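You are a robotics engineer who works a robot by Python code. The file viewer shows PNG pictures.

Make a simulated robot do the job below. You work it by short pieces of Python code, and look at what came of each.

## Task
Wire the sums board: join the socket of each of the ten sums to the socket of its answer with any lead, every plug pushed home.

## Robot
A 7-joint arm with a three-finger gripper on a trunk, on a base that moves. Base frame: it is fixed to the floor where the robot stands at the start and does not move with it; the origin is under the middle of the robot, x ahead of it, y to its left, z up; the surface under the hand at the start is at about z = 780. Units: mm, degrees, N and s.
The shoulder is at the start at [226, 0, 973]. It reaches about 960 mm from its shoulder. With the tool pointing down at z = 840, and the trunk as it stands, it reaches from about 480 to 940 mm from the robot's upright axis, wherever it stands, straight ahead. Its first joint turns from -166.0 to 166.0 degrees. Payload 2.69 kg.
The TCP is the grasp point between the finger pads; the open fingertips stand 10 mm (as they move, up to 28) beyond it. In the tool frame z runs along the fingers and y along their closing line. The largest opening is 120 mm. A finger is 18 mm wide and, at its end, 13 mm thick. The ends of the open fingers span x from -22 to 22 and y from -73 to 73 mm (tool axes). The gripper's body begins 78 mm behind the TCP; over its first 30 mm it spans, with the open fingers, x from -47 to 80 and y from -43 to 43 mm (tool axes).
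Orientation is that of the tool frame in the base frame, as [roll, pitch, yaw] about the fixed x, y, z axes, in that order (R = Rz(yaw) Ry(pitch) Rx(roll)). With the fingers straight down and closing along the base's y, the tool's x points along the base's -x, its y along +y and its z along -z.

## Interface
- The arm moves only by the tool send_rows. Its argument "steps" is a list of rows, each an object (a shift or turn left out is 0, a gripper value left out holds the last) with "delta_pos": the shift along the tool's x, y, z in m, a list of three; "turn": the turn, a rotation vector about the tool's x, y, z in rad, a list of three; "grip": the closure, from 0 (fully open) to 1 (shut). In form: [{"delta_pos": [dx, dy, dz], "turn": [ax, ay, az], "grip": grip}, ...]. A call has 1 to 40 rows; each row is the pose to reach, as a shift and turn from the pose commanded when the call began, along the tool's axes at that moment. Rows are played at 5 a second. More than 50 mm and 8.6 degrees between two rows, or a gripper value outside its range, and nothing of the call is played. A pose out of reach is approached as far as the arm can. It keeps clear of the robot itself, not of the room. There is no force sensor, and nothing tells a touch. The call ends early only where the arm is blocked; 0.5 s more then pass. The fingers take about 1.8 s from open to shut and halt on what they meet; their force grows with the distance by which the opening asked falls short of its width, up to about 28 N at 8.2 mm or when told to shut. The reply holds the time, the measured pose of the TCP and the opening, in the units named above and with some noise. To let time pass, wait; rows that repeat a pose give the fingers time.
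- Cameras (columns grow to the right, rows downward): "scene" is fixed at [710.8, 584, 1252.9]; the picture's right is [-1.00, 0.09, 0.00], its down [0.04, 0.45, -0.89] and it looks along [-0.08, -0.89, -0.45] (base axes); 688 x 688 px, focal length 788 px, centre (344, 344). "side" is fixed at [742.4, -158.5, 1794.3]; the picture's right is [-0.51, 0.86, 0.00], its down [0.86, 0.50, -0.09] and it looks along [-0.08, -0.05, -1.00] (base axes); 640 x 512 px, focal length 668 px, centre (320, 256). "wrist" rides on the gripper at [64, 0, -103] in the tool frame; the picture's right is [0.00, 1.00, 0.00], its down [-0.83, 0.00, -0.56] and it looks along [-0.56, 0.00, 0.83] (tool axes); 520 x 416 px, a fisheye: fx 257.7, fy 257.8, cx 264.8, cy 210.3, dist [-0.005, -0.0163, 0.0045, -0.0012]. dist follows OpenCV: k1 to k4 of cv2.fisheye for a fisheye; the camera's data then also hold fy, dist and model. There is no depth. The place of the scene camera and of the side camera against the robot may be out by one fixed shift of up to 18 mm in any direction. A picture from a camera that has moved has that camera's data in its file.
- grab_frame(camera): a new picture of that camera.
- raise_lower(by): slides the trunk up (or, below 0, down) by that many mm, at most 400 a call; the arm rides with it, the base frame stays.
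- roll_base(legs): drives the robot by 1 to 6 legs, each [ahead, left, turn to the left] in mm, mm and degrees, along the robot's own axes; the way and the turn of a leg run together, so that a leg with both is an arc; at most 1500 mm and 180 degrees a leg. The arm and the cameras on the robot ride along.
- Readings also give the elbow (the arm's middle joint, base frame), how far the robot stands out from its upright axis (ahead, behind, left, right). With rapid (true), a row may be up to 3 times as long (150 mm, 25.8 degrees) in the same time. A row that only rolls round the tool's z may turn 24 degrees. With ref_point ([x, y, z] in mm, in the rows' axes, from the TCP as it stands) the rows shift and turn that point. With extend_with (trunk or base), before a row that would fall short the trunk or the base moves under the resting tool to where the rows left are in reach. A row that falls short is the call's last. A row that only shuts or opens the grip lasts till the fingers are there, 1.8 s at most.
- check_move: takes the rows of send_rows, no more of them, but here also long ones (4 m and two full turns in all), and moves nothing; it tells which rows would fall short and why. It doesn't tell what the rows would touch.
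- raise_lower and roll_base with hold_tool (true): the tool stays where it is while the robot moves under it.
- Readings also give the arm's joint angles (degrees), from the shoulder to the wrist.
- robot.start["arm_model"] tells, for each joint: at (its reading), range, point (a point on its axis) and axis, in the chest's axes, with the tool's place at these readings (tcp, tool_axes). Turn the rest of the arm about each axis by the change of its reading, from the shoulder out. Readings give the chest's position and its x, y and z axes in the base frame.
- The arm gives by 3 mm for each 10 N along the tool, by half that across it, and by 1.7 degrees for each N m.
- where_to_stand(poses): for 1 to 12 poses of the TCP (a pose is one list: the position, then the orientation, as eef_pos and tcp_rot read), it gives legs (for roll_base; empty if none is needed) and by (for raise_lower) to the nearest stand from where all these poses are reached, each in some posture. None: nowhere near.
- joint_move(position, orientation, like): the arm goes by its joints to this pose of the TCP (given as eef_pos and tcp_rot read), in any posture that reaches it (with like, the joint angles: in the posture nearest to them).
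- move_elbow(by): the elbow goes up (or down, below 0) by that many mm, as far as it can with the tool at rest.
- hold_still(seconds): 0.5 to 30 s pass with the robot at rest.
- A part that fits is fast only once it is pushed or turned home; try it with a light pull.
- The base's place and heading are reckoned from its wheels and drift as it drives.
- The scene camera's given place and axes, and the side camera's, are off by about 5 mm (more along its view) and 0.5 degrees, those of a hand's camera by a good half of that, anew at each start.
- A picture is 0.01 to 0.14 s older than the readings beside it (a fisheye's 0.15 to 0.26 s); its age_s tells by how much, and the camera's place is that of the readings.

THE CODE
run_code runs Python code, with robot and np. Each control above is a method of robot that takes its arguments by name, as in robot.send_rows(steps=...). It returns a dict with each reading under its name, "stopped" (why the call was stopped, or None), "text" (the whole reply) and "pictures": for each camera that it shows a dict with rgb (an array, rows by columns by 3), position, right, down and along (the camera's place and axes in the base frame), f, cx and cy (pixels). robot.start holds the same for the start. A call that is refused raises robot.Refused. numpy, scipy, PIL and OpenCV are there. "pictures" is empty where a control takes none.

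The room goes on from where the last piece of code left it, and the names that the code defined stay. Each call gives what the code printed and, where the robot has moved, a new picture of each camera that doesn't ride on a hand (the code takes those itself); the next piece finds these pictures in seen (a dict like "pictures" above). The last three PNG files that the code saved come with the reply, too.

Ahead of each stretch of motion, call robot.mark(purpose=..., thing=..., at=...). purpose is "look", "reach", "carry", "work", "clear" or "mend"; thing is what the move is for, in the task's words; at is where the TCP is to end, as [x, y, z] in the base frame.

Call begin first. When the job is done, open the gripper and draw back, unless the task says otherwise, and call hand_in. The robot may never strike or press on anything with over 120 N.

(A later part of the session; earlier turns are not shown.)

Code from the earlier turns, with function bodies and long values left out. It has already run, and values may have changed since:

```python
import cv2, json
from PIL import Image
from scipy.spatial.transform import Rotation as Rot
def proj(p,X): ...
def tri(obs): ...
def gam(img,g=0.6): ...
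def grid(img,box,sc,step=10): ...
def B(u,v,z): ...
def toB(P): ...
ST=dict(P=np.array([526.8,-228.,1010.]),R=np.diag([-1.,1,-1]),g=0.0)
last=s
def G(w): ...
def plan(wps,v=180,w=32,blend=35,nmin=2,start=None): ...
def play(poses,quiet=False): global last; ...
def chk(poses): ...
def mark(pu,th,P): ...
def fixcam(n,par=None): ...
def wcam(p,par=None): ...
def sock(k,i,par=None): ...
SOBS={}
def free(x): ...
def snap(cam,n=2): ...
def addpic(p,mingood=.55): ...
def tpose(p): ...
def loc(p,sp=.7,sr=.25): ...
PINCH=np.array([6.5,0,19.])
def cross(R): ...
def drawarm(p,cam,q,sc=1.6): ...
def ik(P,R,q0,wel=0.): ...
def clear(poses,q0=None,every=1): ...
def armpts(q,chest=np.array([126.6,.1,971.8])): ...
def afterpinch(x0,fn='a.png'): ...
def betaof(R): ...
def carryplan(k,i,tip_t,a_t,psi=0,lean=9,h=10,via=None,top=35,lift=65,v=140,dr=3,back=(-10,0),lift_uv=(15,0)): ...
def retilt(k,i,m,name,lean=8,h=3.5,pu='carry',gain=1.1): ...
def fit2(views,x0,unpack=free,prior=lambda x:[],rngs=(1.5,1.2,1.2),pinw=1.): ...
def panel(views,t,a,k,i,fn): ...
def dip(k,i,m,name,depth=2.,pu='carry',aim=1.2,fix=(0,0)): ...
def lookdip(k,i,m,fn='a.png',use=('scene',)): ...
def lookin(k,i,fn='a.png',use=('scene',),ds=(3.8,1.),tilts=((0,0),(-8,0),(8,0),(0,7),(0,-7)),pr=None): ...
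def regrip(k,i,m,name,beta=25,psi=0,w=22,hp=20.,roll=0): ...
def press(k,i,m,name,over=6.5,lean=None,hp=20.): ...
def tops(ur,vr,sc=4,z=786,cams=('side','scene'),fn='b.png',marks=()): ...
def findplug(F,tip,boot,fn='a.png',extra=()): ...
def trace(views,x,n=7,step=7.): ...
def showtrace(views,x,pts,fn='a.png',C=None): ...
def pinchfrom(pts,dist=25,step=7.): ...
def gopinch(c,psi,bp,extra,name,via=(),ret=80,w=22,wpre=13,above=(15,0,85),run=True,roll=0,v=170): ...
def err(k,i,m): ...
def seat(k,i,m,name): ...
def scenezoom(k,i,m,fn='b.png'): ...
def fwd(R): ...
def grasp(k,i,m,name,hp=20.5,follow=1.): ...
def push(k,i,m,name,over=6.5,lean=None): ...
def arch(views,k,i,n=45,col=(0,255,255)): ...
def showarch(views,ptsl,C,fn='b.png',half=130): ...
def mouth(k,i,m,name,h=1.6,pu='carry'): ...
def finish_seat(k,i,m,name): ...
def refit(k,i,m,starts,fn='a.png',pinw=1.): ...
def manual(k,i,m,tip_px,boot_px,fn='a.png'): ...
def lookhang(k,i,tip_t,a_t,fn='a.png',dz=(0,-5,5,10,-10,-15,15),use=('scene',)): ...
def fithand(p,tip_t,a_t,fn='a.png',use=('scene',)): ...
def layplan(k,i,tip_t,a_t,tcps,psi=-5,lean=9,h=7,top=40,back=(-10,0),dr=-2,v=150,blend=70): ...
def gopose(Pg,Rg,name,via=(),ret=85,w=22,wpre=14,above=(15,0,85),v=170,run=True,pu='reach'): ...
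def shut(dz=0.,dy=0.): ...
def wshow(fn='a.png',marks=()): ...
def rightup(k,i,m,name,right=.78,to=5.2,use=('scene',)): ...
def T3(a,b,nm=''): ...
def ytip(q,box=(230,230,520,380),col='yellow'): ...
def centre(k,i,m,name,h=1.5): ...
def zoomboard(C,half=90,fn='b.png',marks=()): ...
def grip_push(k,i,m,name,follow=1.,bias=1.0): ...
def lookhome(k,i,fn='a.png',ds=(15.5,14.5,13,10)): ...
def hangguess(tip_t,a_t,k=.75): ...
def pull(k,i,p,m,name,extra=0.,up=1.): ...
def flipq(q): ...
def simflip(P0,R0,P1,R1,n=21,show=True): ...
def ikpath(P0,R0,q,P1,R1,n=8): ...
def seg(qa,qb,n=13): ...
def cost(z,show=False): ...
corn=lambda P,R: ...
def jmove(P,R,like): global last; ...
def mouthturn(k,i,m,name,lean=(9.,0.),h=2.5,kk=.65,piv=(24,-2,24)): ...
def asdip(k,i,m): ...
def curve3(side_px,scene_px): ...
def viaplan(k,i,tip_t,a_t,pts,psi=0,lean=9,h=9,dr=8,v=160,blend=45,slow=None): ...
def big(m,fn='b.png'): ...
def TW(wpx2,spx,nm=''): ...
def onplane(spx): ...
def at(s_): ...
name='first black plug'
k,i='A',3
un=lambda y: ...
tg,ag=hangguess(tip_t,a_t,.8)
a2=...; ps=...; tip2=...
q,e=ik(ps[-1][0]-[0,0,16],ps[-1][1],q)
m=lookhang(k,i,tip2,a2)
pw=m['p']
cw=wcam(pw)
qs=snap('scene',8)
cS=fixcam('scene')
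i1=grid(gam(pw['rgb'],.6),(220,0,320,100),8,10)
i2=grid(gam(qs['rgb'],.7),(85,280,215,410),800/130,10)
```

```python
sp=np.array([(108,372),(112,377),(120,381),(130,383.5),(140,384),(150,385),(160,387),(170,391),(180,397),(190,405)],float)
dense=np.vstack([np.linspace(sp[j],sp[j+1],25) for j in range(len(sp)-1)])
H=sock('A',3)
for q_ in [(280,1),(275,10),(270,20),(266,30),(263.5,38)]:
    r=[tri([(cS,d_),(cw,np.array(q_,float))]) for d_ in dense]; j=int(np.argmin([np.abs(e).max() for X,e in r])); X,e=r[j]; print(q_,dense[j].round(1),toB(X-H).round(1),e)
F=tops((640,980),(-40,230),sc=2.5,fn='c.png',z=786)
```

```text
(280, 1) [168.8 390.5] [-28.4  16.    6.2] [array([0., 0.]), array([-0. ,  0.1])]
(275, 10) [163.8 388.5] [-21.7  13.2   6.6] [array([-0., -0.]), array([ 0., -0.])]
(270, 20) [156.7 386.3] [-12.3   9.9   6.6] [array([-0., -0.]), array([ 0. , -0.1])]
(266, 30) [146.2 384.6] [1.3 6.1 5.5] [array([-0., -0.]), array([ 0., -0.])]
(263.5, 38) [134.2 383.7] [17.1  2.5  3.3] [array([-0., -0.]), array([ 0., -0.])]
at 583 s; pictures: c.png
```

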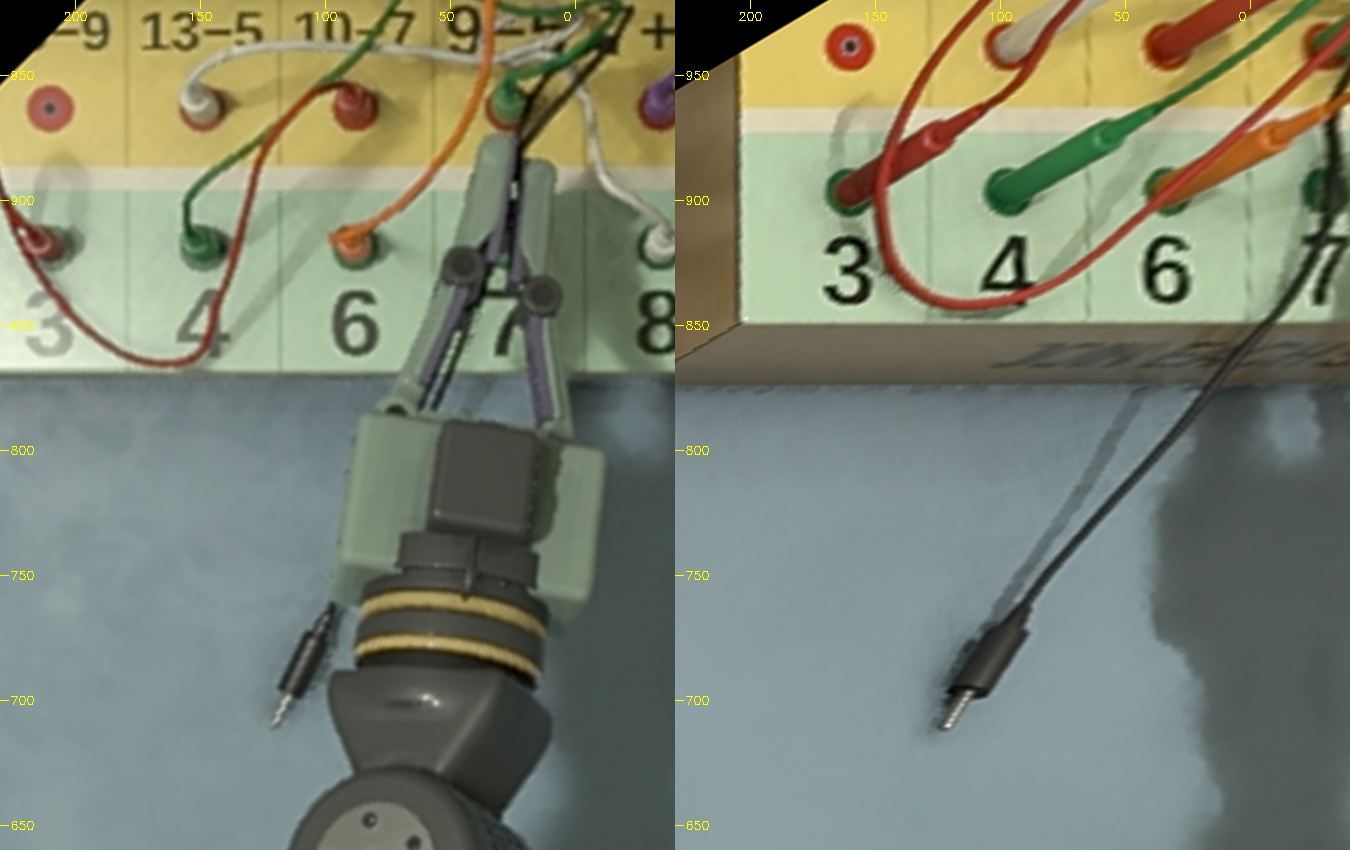

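```python
P0=ST['P'].copy(); R0=ST['R'].copy()
ps=plan([(P0+B(-1,-1,-9),R0,1),(P0+B(1,31,-9),R0,1)],v=45,blend=4)
print(len(ps),chk(ps)); mark('mend','black lead: nudge its strand off the socket of 7',ps[-1][0]); play(ps)
pw=wshow('b.png'); addpic(pw); loc(pw,1.2,.25); qs=snap('scene',5); cw=wcam(pw)
i1=grid(gam(pw['rgb'],.6),(190,0,330,140),800/140,10); i2=grid(gam(qs['rgb'],.7),(75,290,205,420),800/130,10)
Image.fromarray(np.hstack([cv2.resize(i1,(800,800)),cv2.resize(i2,(800,800))])).save('a.png')
```

```text
9 every row is in reach
t 584.7 n 9 cmdB [869.19  57.94 903.08] errB [ 1.14  1.12 -1.88] rot [-0.03 -0.05 -0.1 ] w 2.8 q [-48.  82.  84. 118. -26. -54. -58.] chest z 964.6
loc 6 [-0.59  0.19 -0.16 -0.02 -0.07 -0.04] 0.18
at 585 s; pictures: scene, side, b.png, a.png
```

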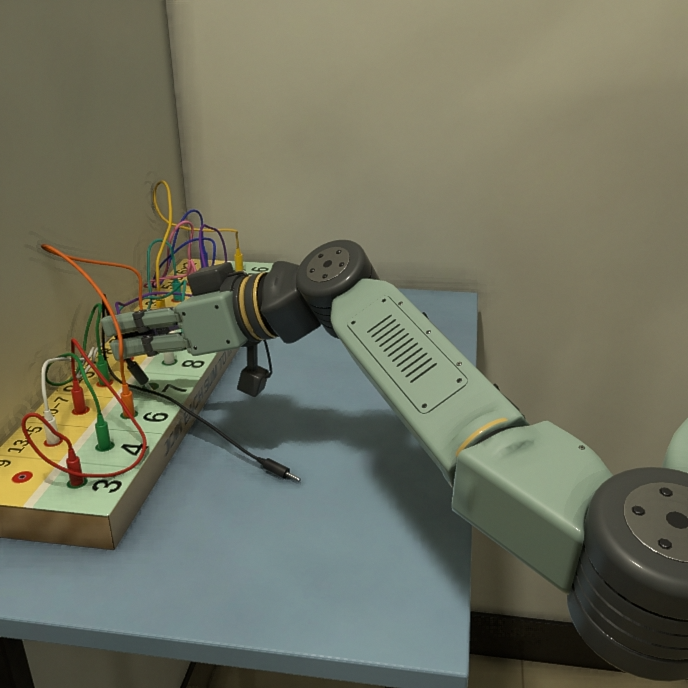

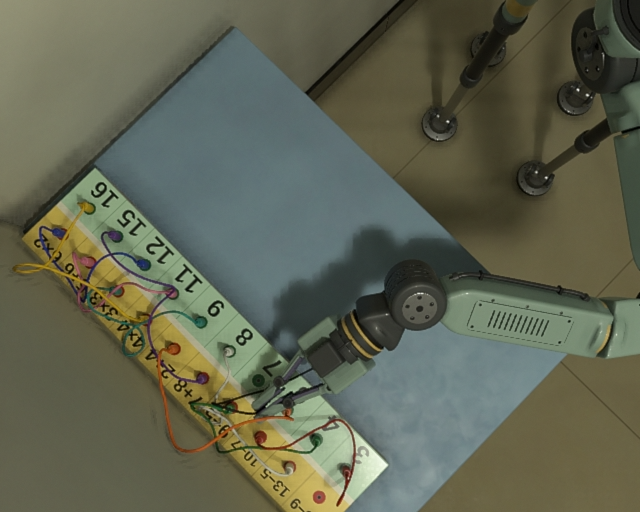

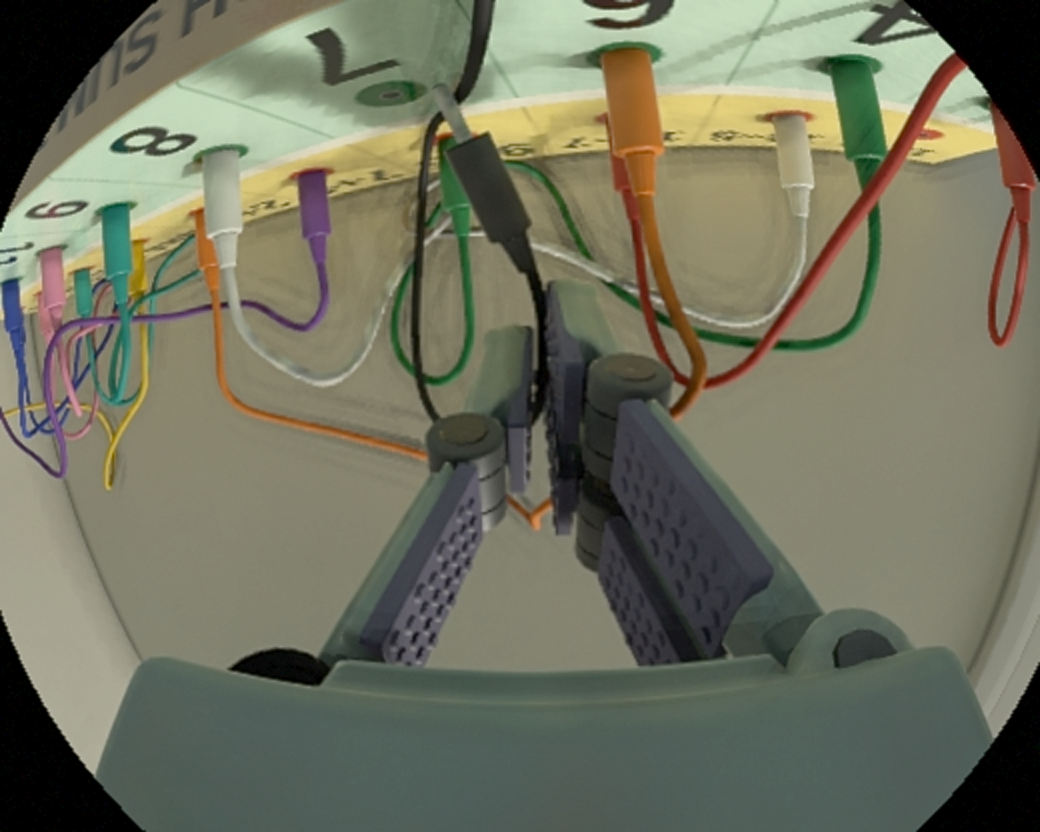

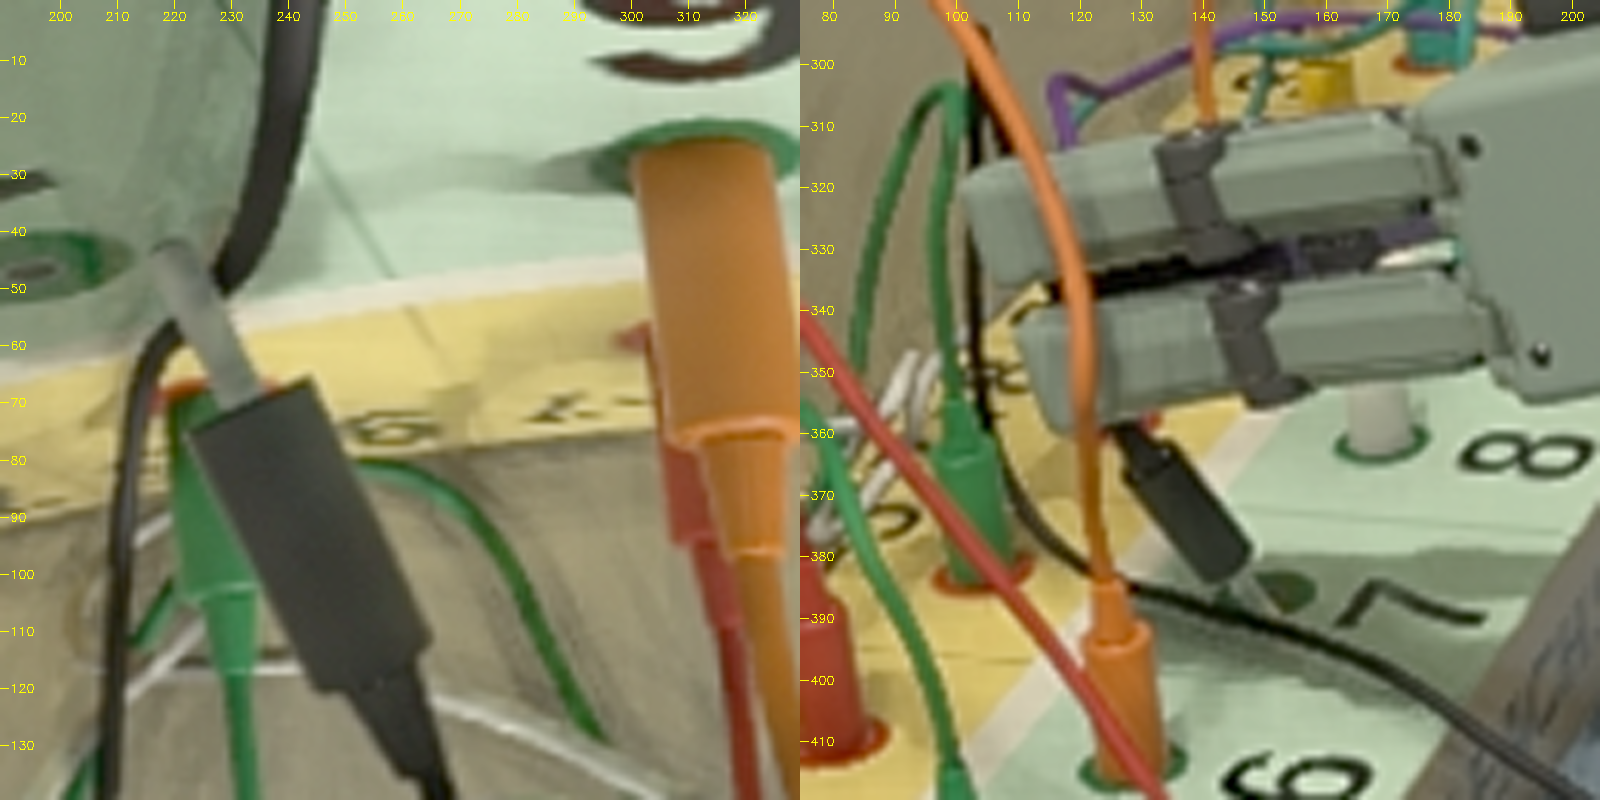

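```python
def strand(sp,wp):
    sp=np.array(sp,float); dense=np.vstack([np.linspace(sp[j],sp[j+1],25) for j in range(len(sp)-1)])
    for q_ in wp:
        r=[tri([(cS,d_),(cw,np.array(q_,float))]) for d_ in dense]; j=int(np.argmin([np.abs(e).max() for X,e in r])); X,e=r[j]; print(q_,dense[j].round(1),toB(X-H).round(1),np.abs(e).max())
strand([(108,370),(113,377),(120,382),(130,386),(140,388.3),(150,391),(160,394.5),(170,399),(180,405),(190,412),(200,419)],[(241,1),(240,15),(237,30),(232,42),(229,48),(217,60),(212,72)])
X,e=tri([(cS,np.array([152.,389.5])),(cw,np.array([219.,42]))]); print('tip',toB(X-H),e)
```

```text
(241, 1) [174.6 401.8] [-41.5  34.3   4.1] 0.3
(240, 15) [169.2 398.6] [-34.9  32.2   6.2] 0.1
(237, 30) [160.8 394.9] [-24.3  28.2   7.4] 0.1
(232, 42) [151.7 391.6] [-11.7  22.6   7.2] 0.1
(229, 48) [145.4 389.8] [-3.  18.6  6.5] 0.0
(217, 60) [126.7 384.7] [25.9  2.9  1.4] 0.1
(212, 72) [114.2 377.8] [45.  -7.5  2.7] 0.1
tip [-9.2  15.67  5.13] [array([0.1, 0.4]), array([-0.3,  0.9])]
at 585 s; pictures: none, as the robot has not moved
```

```python
def mouthpose(k,i,m,P0,R0,lean=(10.,0.),h=4.5,kk=.87,piv=(14,0,22)):
    Pm,Rm=tpose(m['p']); up=free([0,0,0,*lean])[1]; ax=np.cross(m['a'],up); om=ax/np.linalg.norm(ax)*np.arccos(m['a']@up)/kk
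    Mh=Rot.from_rotvec(om).as_matrix(); Mr=Rm.T@Rot.from_rotvec(-(1-kk)*om).as_matrix()@Rm; piv=np.array(piv,float)
    tip2=piv+Mr@(m['tip_t']-piv); a2=Mr@m['a_t']; R2=Mh@R0
    Pm2=sock(k,i)+[0,0,h]-np.r_[up[:2],0]*1.5-Mh@Rm@tip2
    return Pm2+(P0-Pm)*.5,R2,tip2,a2
Pt,R2,tip2,a2=mouthpose(k,i,m,P0,R0,lean=(10.5,-1.5),h=5)
ps=plan([(Pt,R2,1)],v=45,w=16); print(toB(Pt),betaof(R2),len(ps),chk(ps)); clear(ps)
mark('carry',name,Pt); play(ps); m=lookhang(k,i,tip2,a2); print(err(k,i,m))
pw=m['p']; cw=wcam(pw); qs=m['views'][1][1]
i1=grid(gam(pw['rgb'],.6),(220,0,320,100),8,10); i2=grid(gam(qs['rgb'],.7),(85,290,215,420),800/130,10)
Image.fromarray(np.hstack([cv2.resize(i1,(800,800)),cv2.resize(i2,(800,800))])).save('b.png')
```

```text
[866.36  26.78 906.38] 77.66429402609329 7 every row is in reach
clearance {'side': (390, 'hand'), 'back': (76, 'hand'), 'table': (65, 'hand')} q end [-45.  77.  85. 120. -14. -57. -63.] ik err 0.0
t 586.5 n 7 cmdB [866.36  26.78 906.38] errB [ 0.85  0.8  -0.28] rot [ 0.03  0.05 -0.11] w 2.8 q [-45.  78.  84. 120. -15. -57. -62.] chest z 967.0
loc 2 [ 0.57  0.06 -0.52  0.09 -0.05  0.06] 0.01
wrist only [-3.57  0.59  6.44] [13.28 -1.86] 34.6
stereo     [-2.52  0.44  6.31] [12.6  -1.79] [35.9, 36.8] [ 0.05  0.04  0.07 -0.25 -0.16 -0.11]
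rigid      [-0.1   0.31  5.76] [10.64 -1.53]
in tool [75.59 -6.5  23.68] [-1.    0.09  0.01] hand-cmd [ 0.68  0.55 -0.32]
[-2.26  0.41  6.31]
at 587 s; pictures: scene, side, a.png, b.png
```

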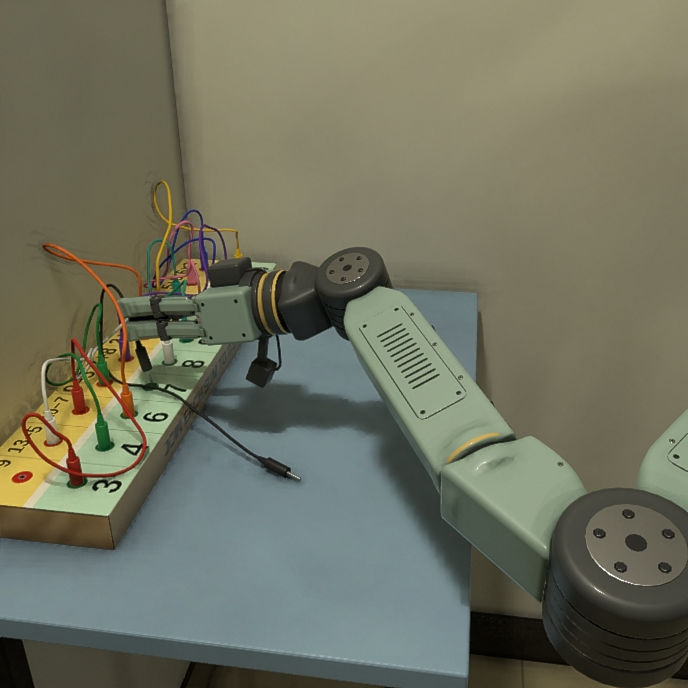

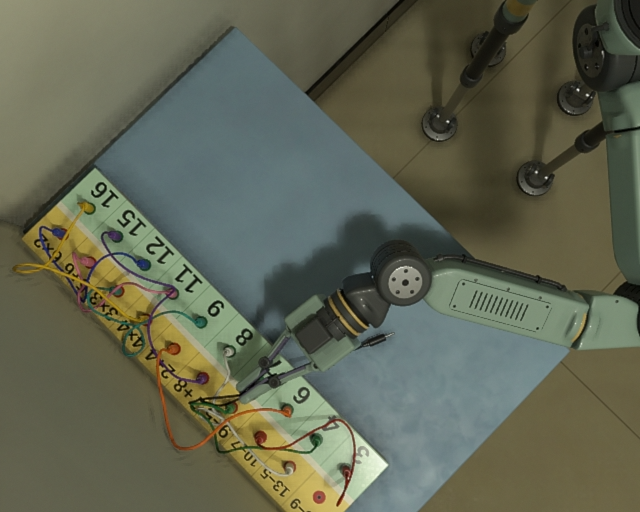

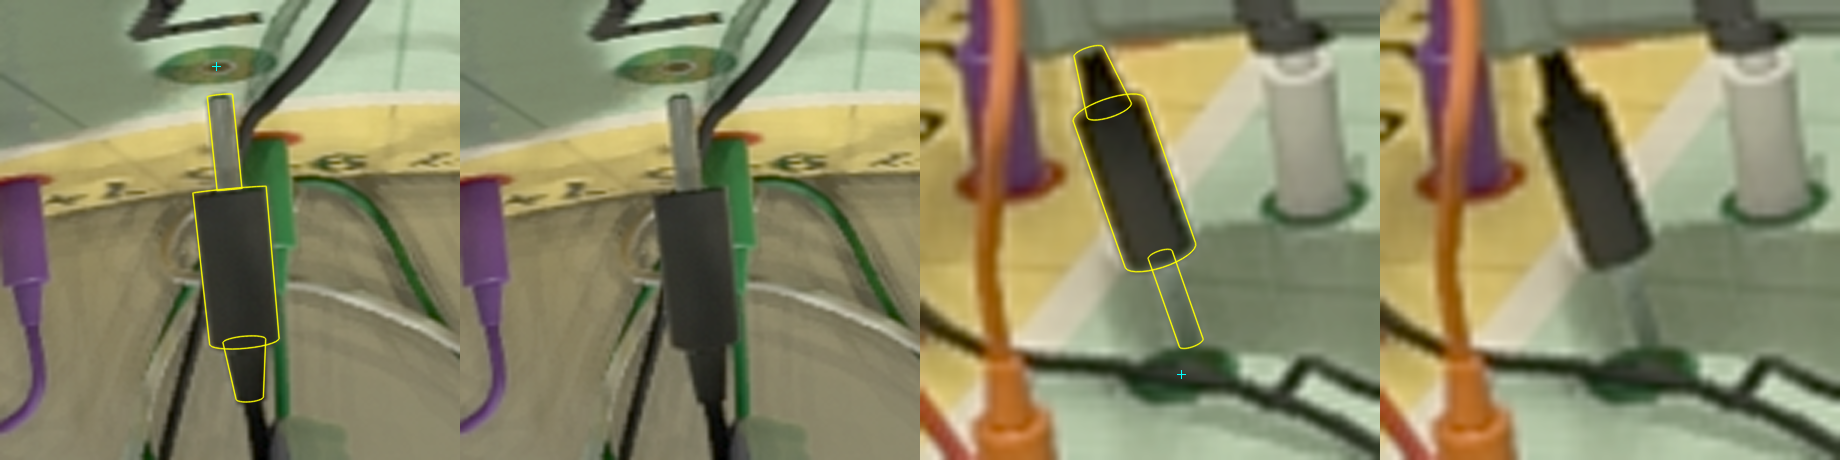

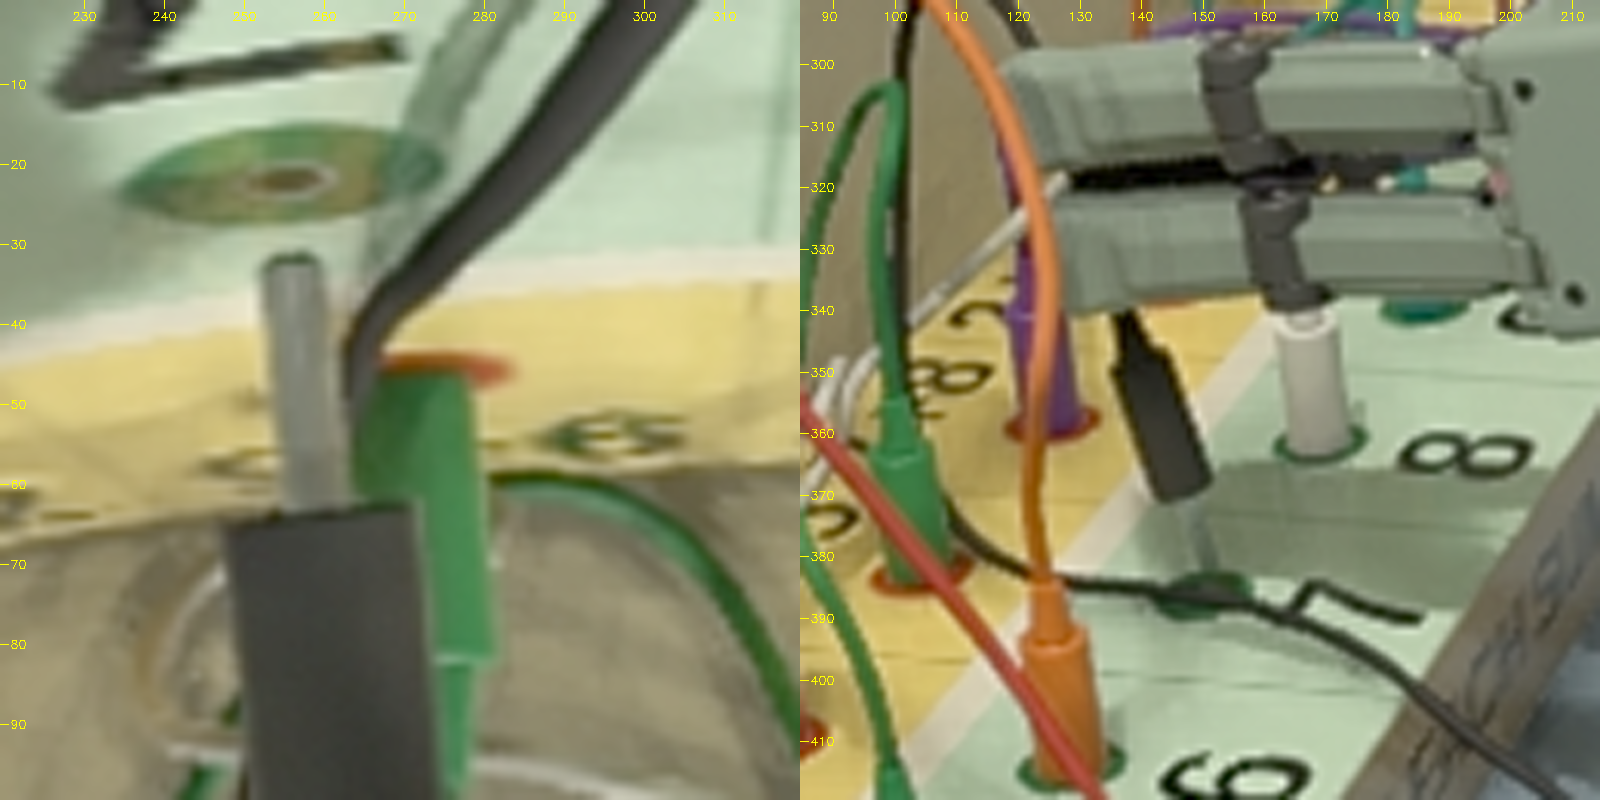

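```python
strand([(108,372),(112,378),(120,382),(130,384.3),(140,385),(150,386.3),(160,388.5),(170,393),(180,399),(190,406.5),(200,414)],[(301,1),(293,11),(286,20),(279,27),(272,33),(267,39)])
print(SOBS[pw['id']].keys(), proj(cw,H))
```

```text
(301, 1) [170.8 393.5] [-32.6  21.2   5.9] 0.1
(293, 11) [165.  390.8] [-25.   18.    6.8] 0.1
(286, 20) [158.8 388.2] [-16.7  14.8   7.4] 0.1
(279, 27) [150.8 386.5] [-6.2 11.2  6.6] 0.0
(272, 33) [140.4 385.1] [7.9 6.6 4.6] 0.0
(267, 39) [127.1 383.6] [25.7  1.9  2.3] 0.0
dict_keys([('A', 4), ('A', 5)]) [[254.99  21.64]]
at 587 s; pictures: none, as the robot has not moved
```

```python
m=mouth(k,i,m,name,h=2.0); print(err(k,i,m))
```

```text
t 587.7 n 4 cmdB [868.55  26.38 902.07] errB [-0.85  0.49  0.93] rot [0.05 0.04 0.09] w 2.8 q [-45.  78.  85. 120. -14. -56. -63.] chest z 966.9
loc 2 [ 0.6   1.75 -0.77  0.06 -0.03  0.01] 0.01
wrist only [0.48 0.62 1.62] [ 9.99 -1.33] 35.2
stereo     [-0.83  0.86  1.74] [12.06 -1.77] [35.1, 36.3] [ 0.04  0.    0.09 -0.24 -0.96 -0.1 ]
rigid      [-1.3   0.79  1.71] [12.63 -1.77]
in tool [75.47 -6.36 24.11] [-1.    0.09 -0.  ] hand-cmd [-0.25  1.32 -0.61]
[-0.58  0.83  1.74]
at 588 s; pictures: scene, side, a.png
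```

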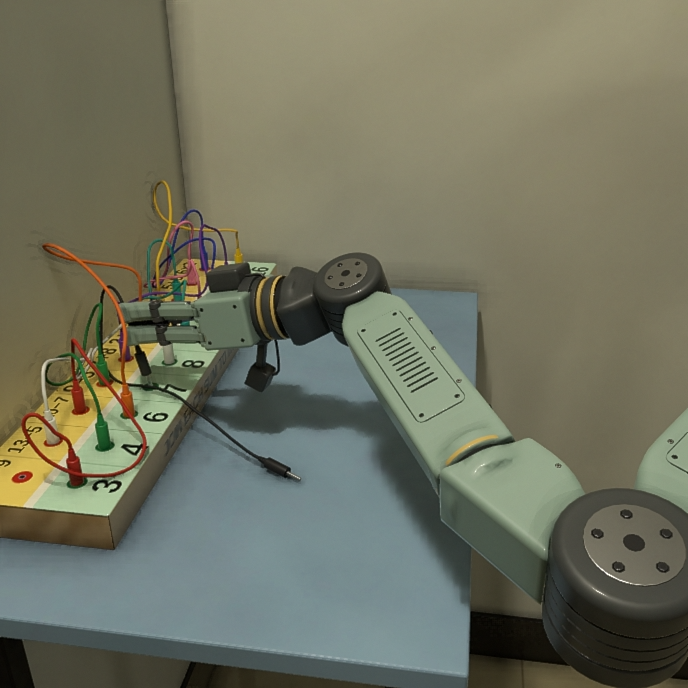

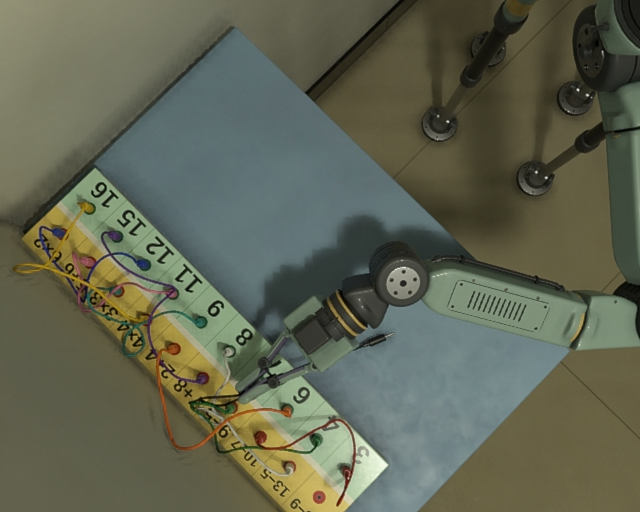

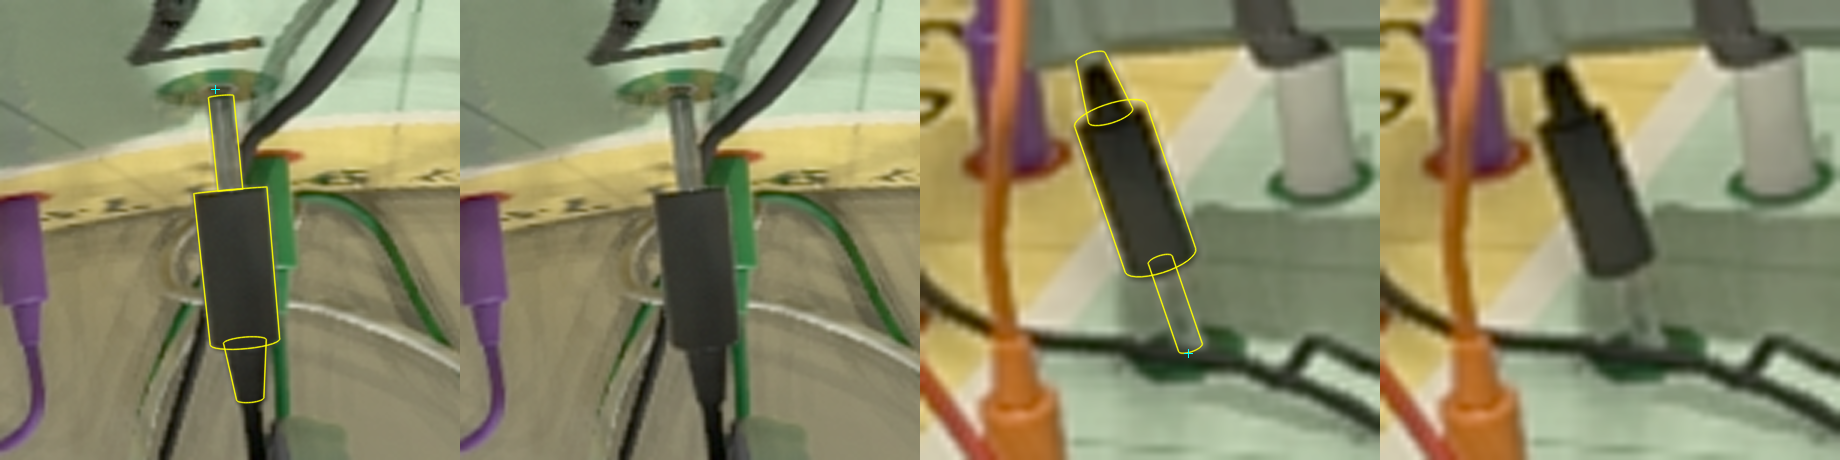

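```python
pw=m['p']; cw=wcam(pw); qs=m['views'][1][1]
i1=grid(gam(pw['rgb'],.8),(230,10,280,60),16,5); i2=grid(gam(qs['rgb'],.7),(130,360,170,400),20,5)
Image.fromarray(np.hstack([cv2.resize(i1,(800,800)),cv2.resize(i2,(800,800))])).save('b.png'); print(proj(cw,H),proj(cw,m['t']),proj(cS,H),proj(cS,m['t']))
```

```text
[[254.62  29.36]] [[256.49  31.86]] [[150.06 386.28]] [[150.29 385.35]]
at 588 s; pictures: b.png
```

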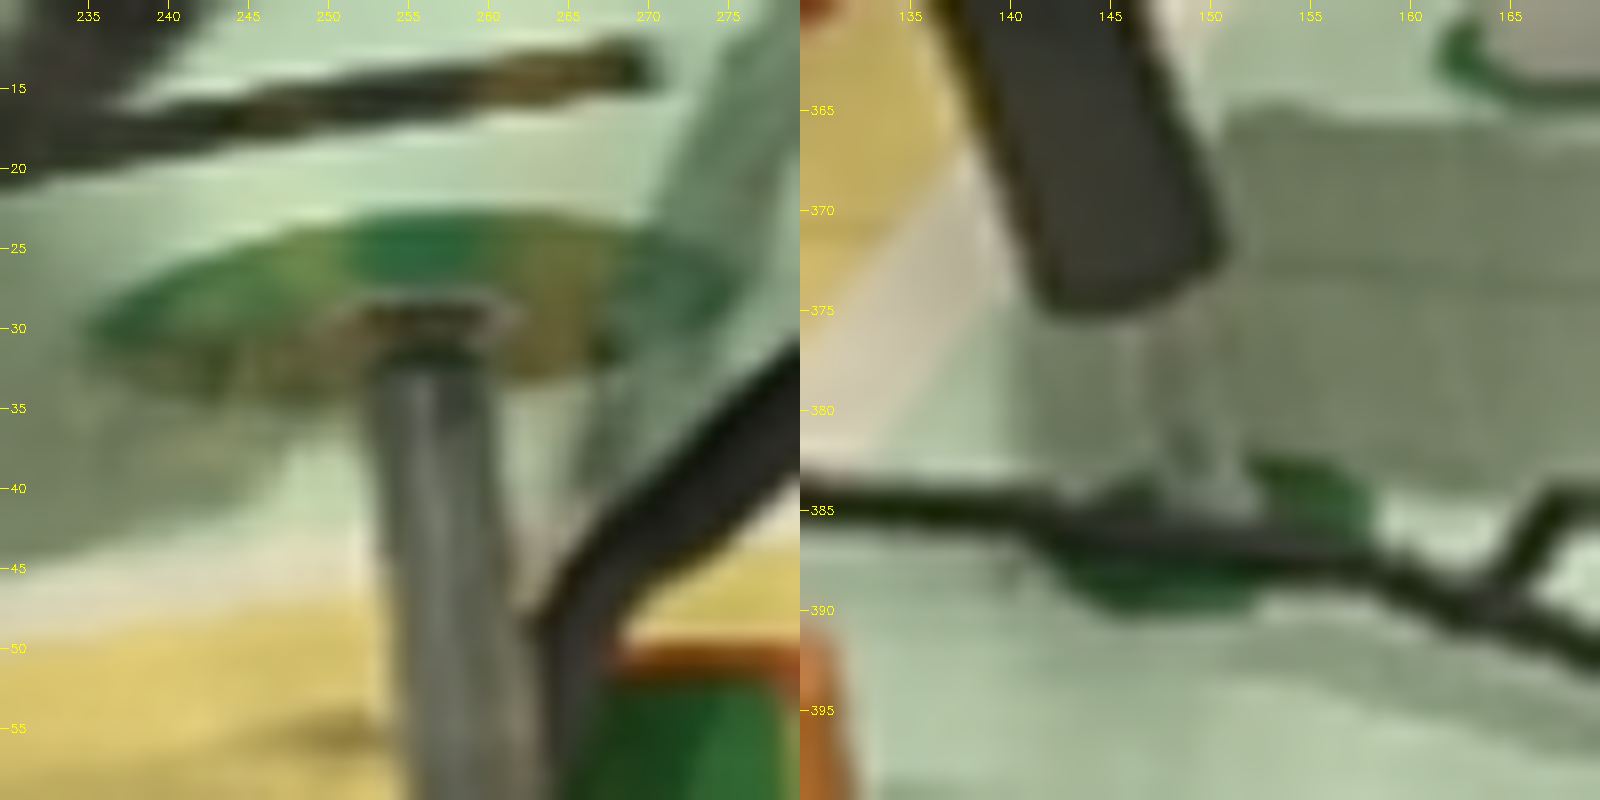

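```python
m=dip(k,i,m,name,depth=2.6,fix=(0,.7)); big(m)
```

```text
t 588.8 n 4 cmdB [868.47  26.35 897.72] errB [ 0.57  0.97 -0.72] rot [-0.04 -0.14 -0.01] w 2.8 q [-45.  77.  86. 120. -13. -56. -63.] chest z 967.0
loc 2 [ 0.68  0.7  -0.54  0.09 -0.04  0.03] 0.0
tip [-0.1   0.19 -2.43] lean [10.84 -1.05] at the surface [0.37 0.14] [24.2, 33.7]
at 589 s; pictures: scene, side, a.png, b.png
```

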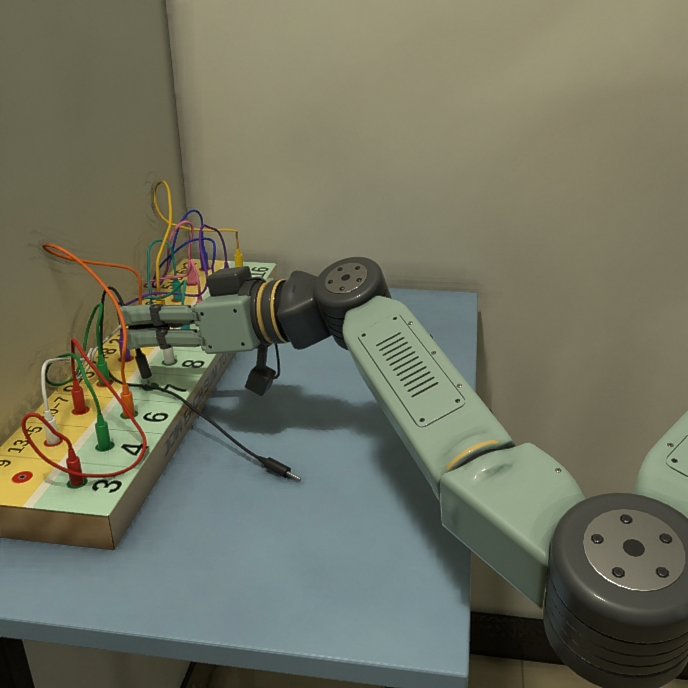

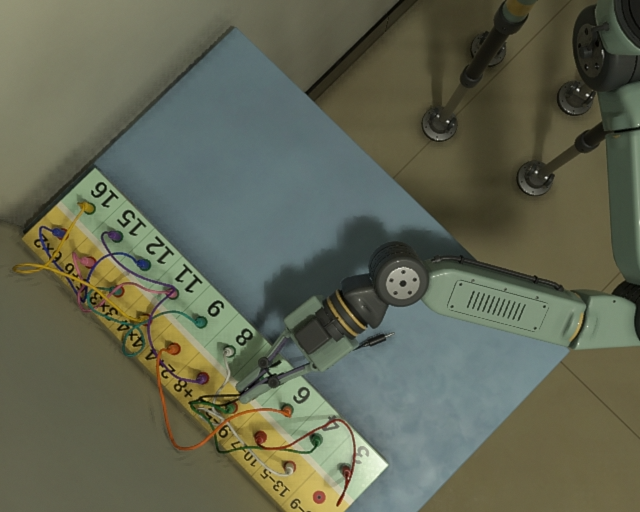

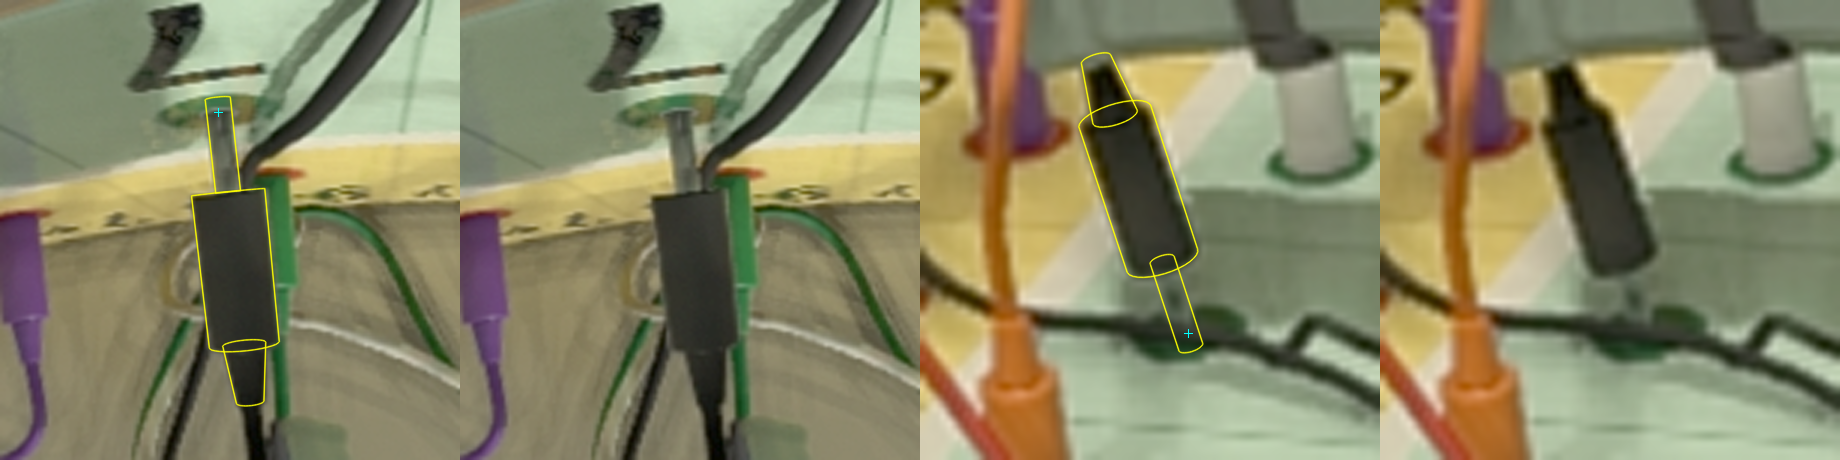

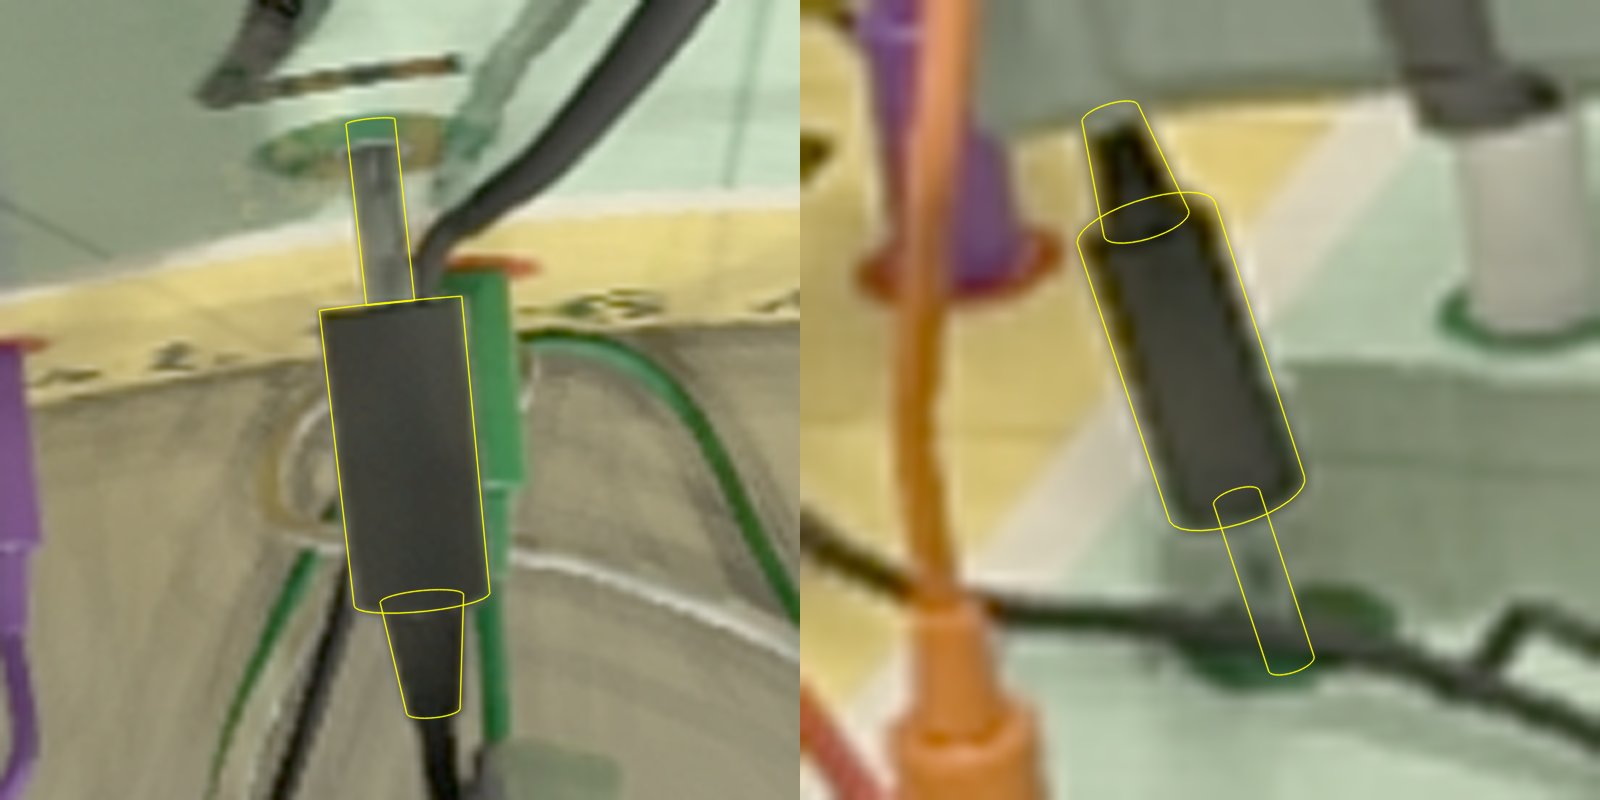

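```python
m=rightup(k,i,m,name)
```

```text
t 590.0 n 4 cmdB [861.58  27.01 895.59] errB [0.03 0.67 0.11] rot [-0.   -0.05 -0.01] w 2.8 q [-46.  76.  86. 121. -13. -56. -63.] chest z 967.0
loc 2 [ 0.78  1.03 -0.46  0.07 -0.04  0.03] 0.0
in hole: depth,tilts,offset [ 3.52 -2.06  1.38 -0.07  0.15] [23.7, 34.2]
hole in tool [69.35 -6.66 30.18] hand-cmd [ 0.41  1.59 -0.51]
at 590 s; pictures: scene, side, a.png
```

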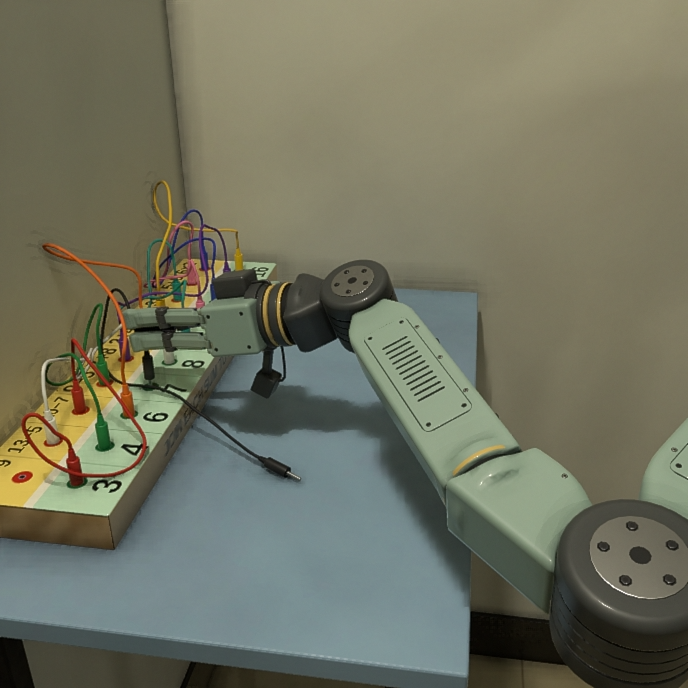

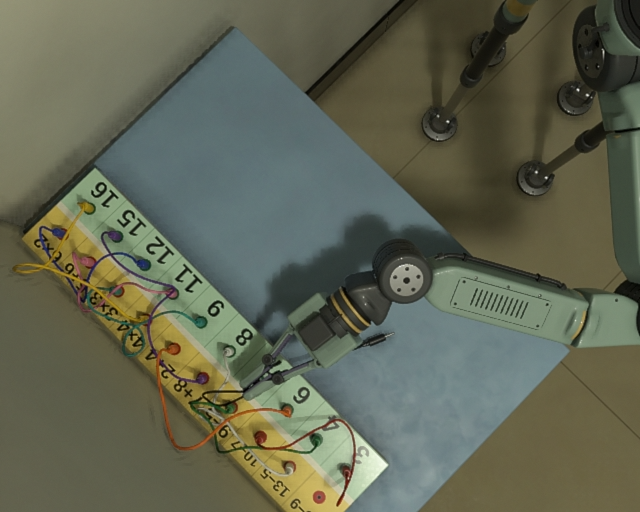

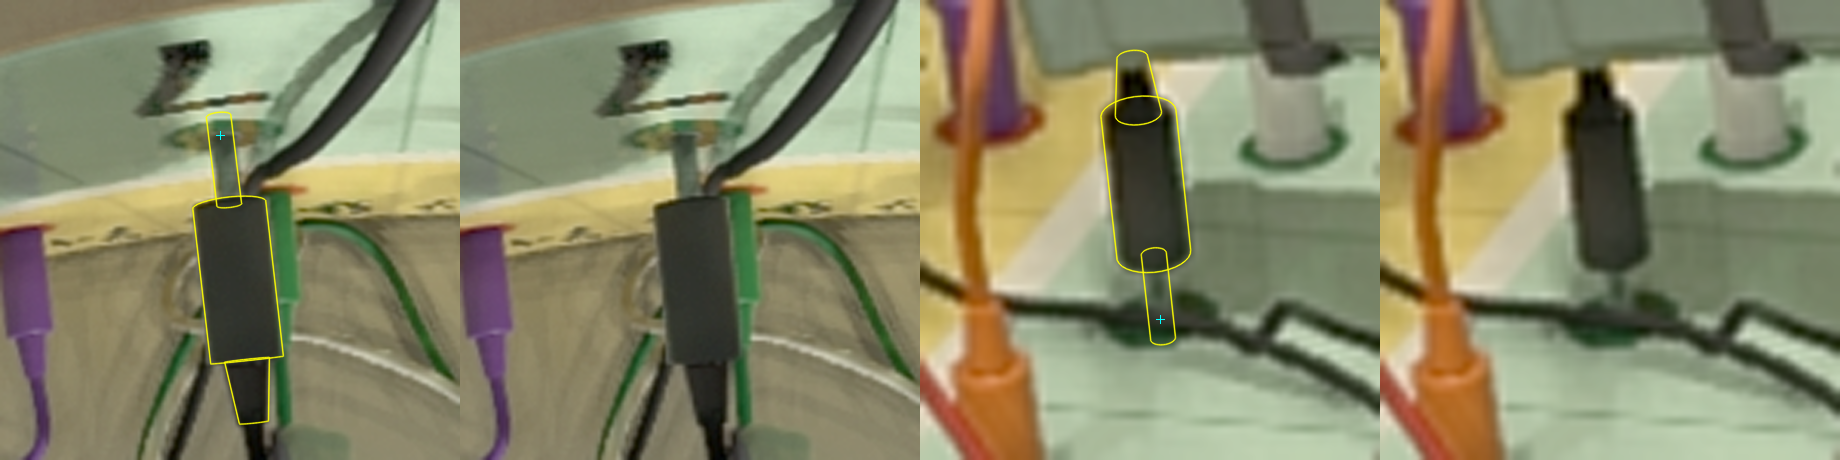

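```python
m=regrip(k,i,m,name,beta=34,psi=-5,w=21); scenezoom(k,i,m)
Image.fromarray(cv2.resize(gam(m['p']['rgb'],.7),None,fx=2,fy=2,interpolation=cv2.INTER_CUBIC)).save('c.png')
```

```text
every row is in reach
t 593.5 n 13 cmdB [871.06  26.15 872.06] errB [ 1.81  1.13 -1.36] rot [0.09 0.09 0.05] w 17.3 q [-32.  93.  78.  97. -70. -77. -47.] chest z 966.6
loc 7 [-0.14  0.85 -0.33 -0.01 -0.15  0.04] 0.09
in hole: depth,tilts,offset [ 3.53 -4.71  3.56  0.01  0.43] [22.7]
hole in tool [24.02 -0.36 45.18] hand-cmd [ 0.07  1.28 -0.6 ]
at 593 s; pictures: scene, side, a.png, b.png, c.png
```

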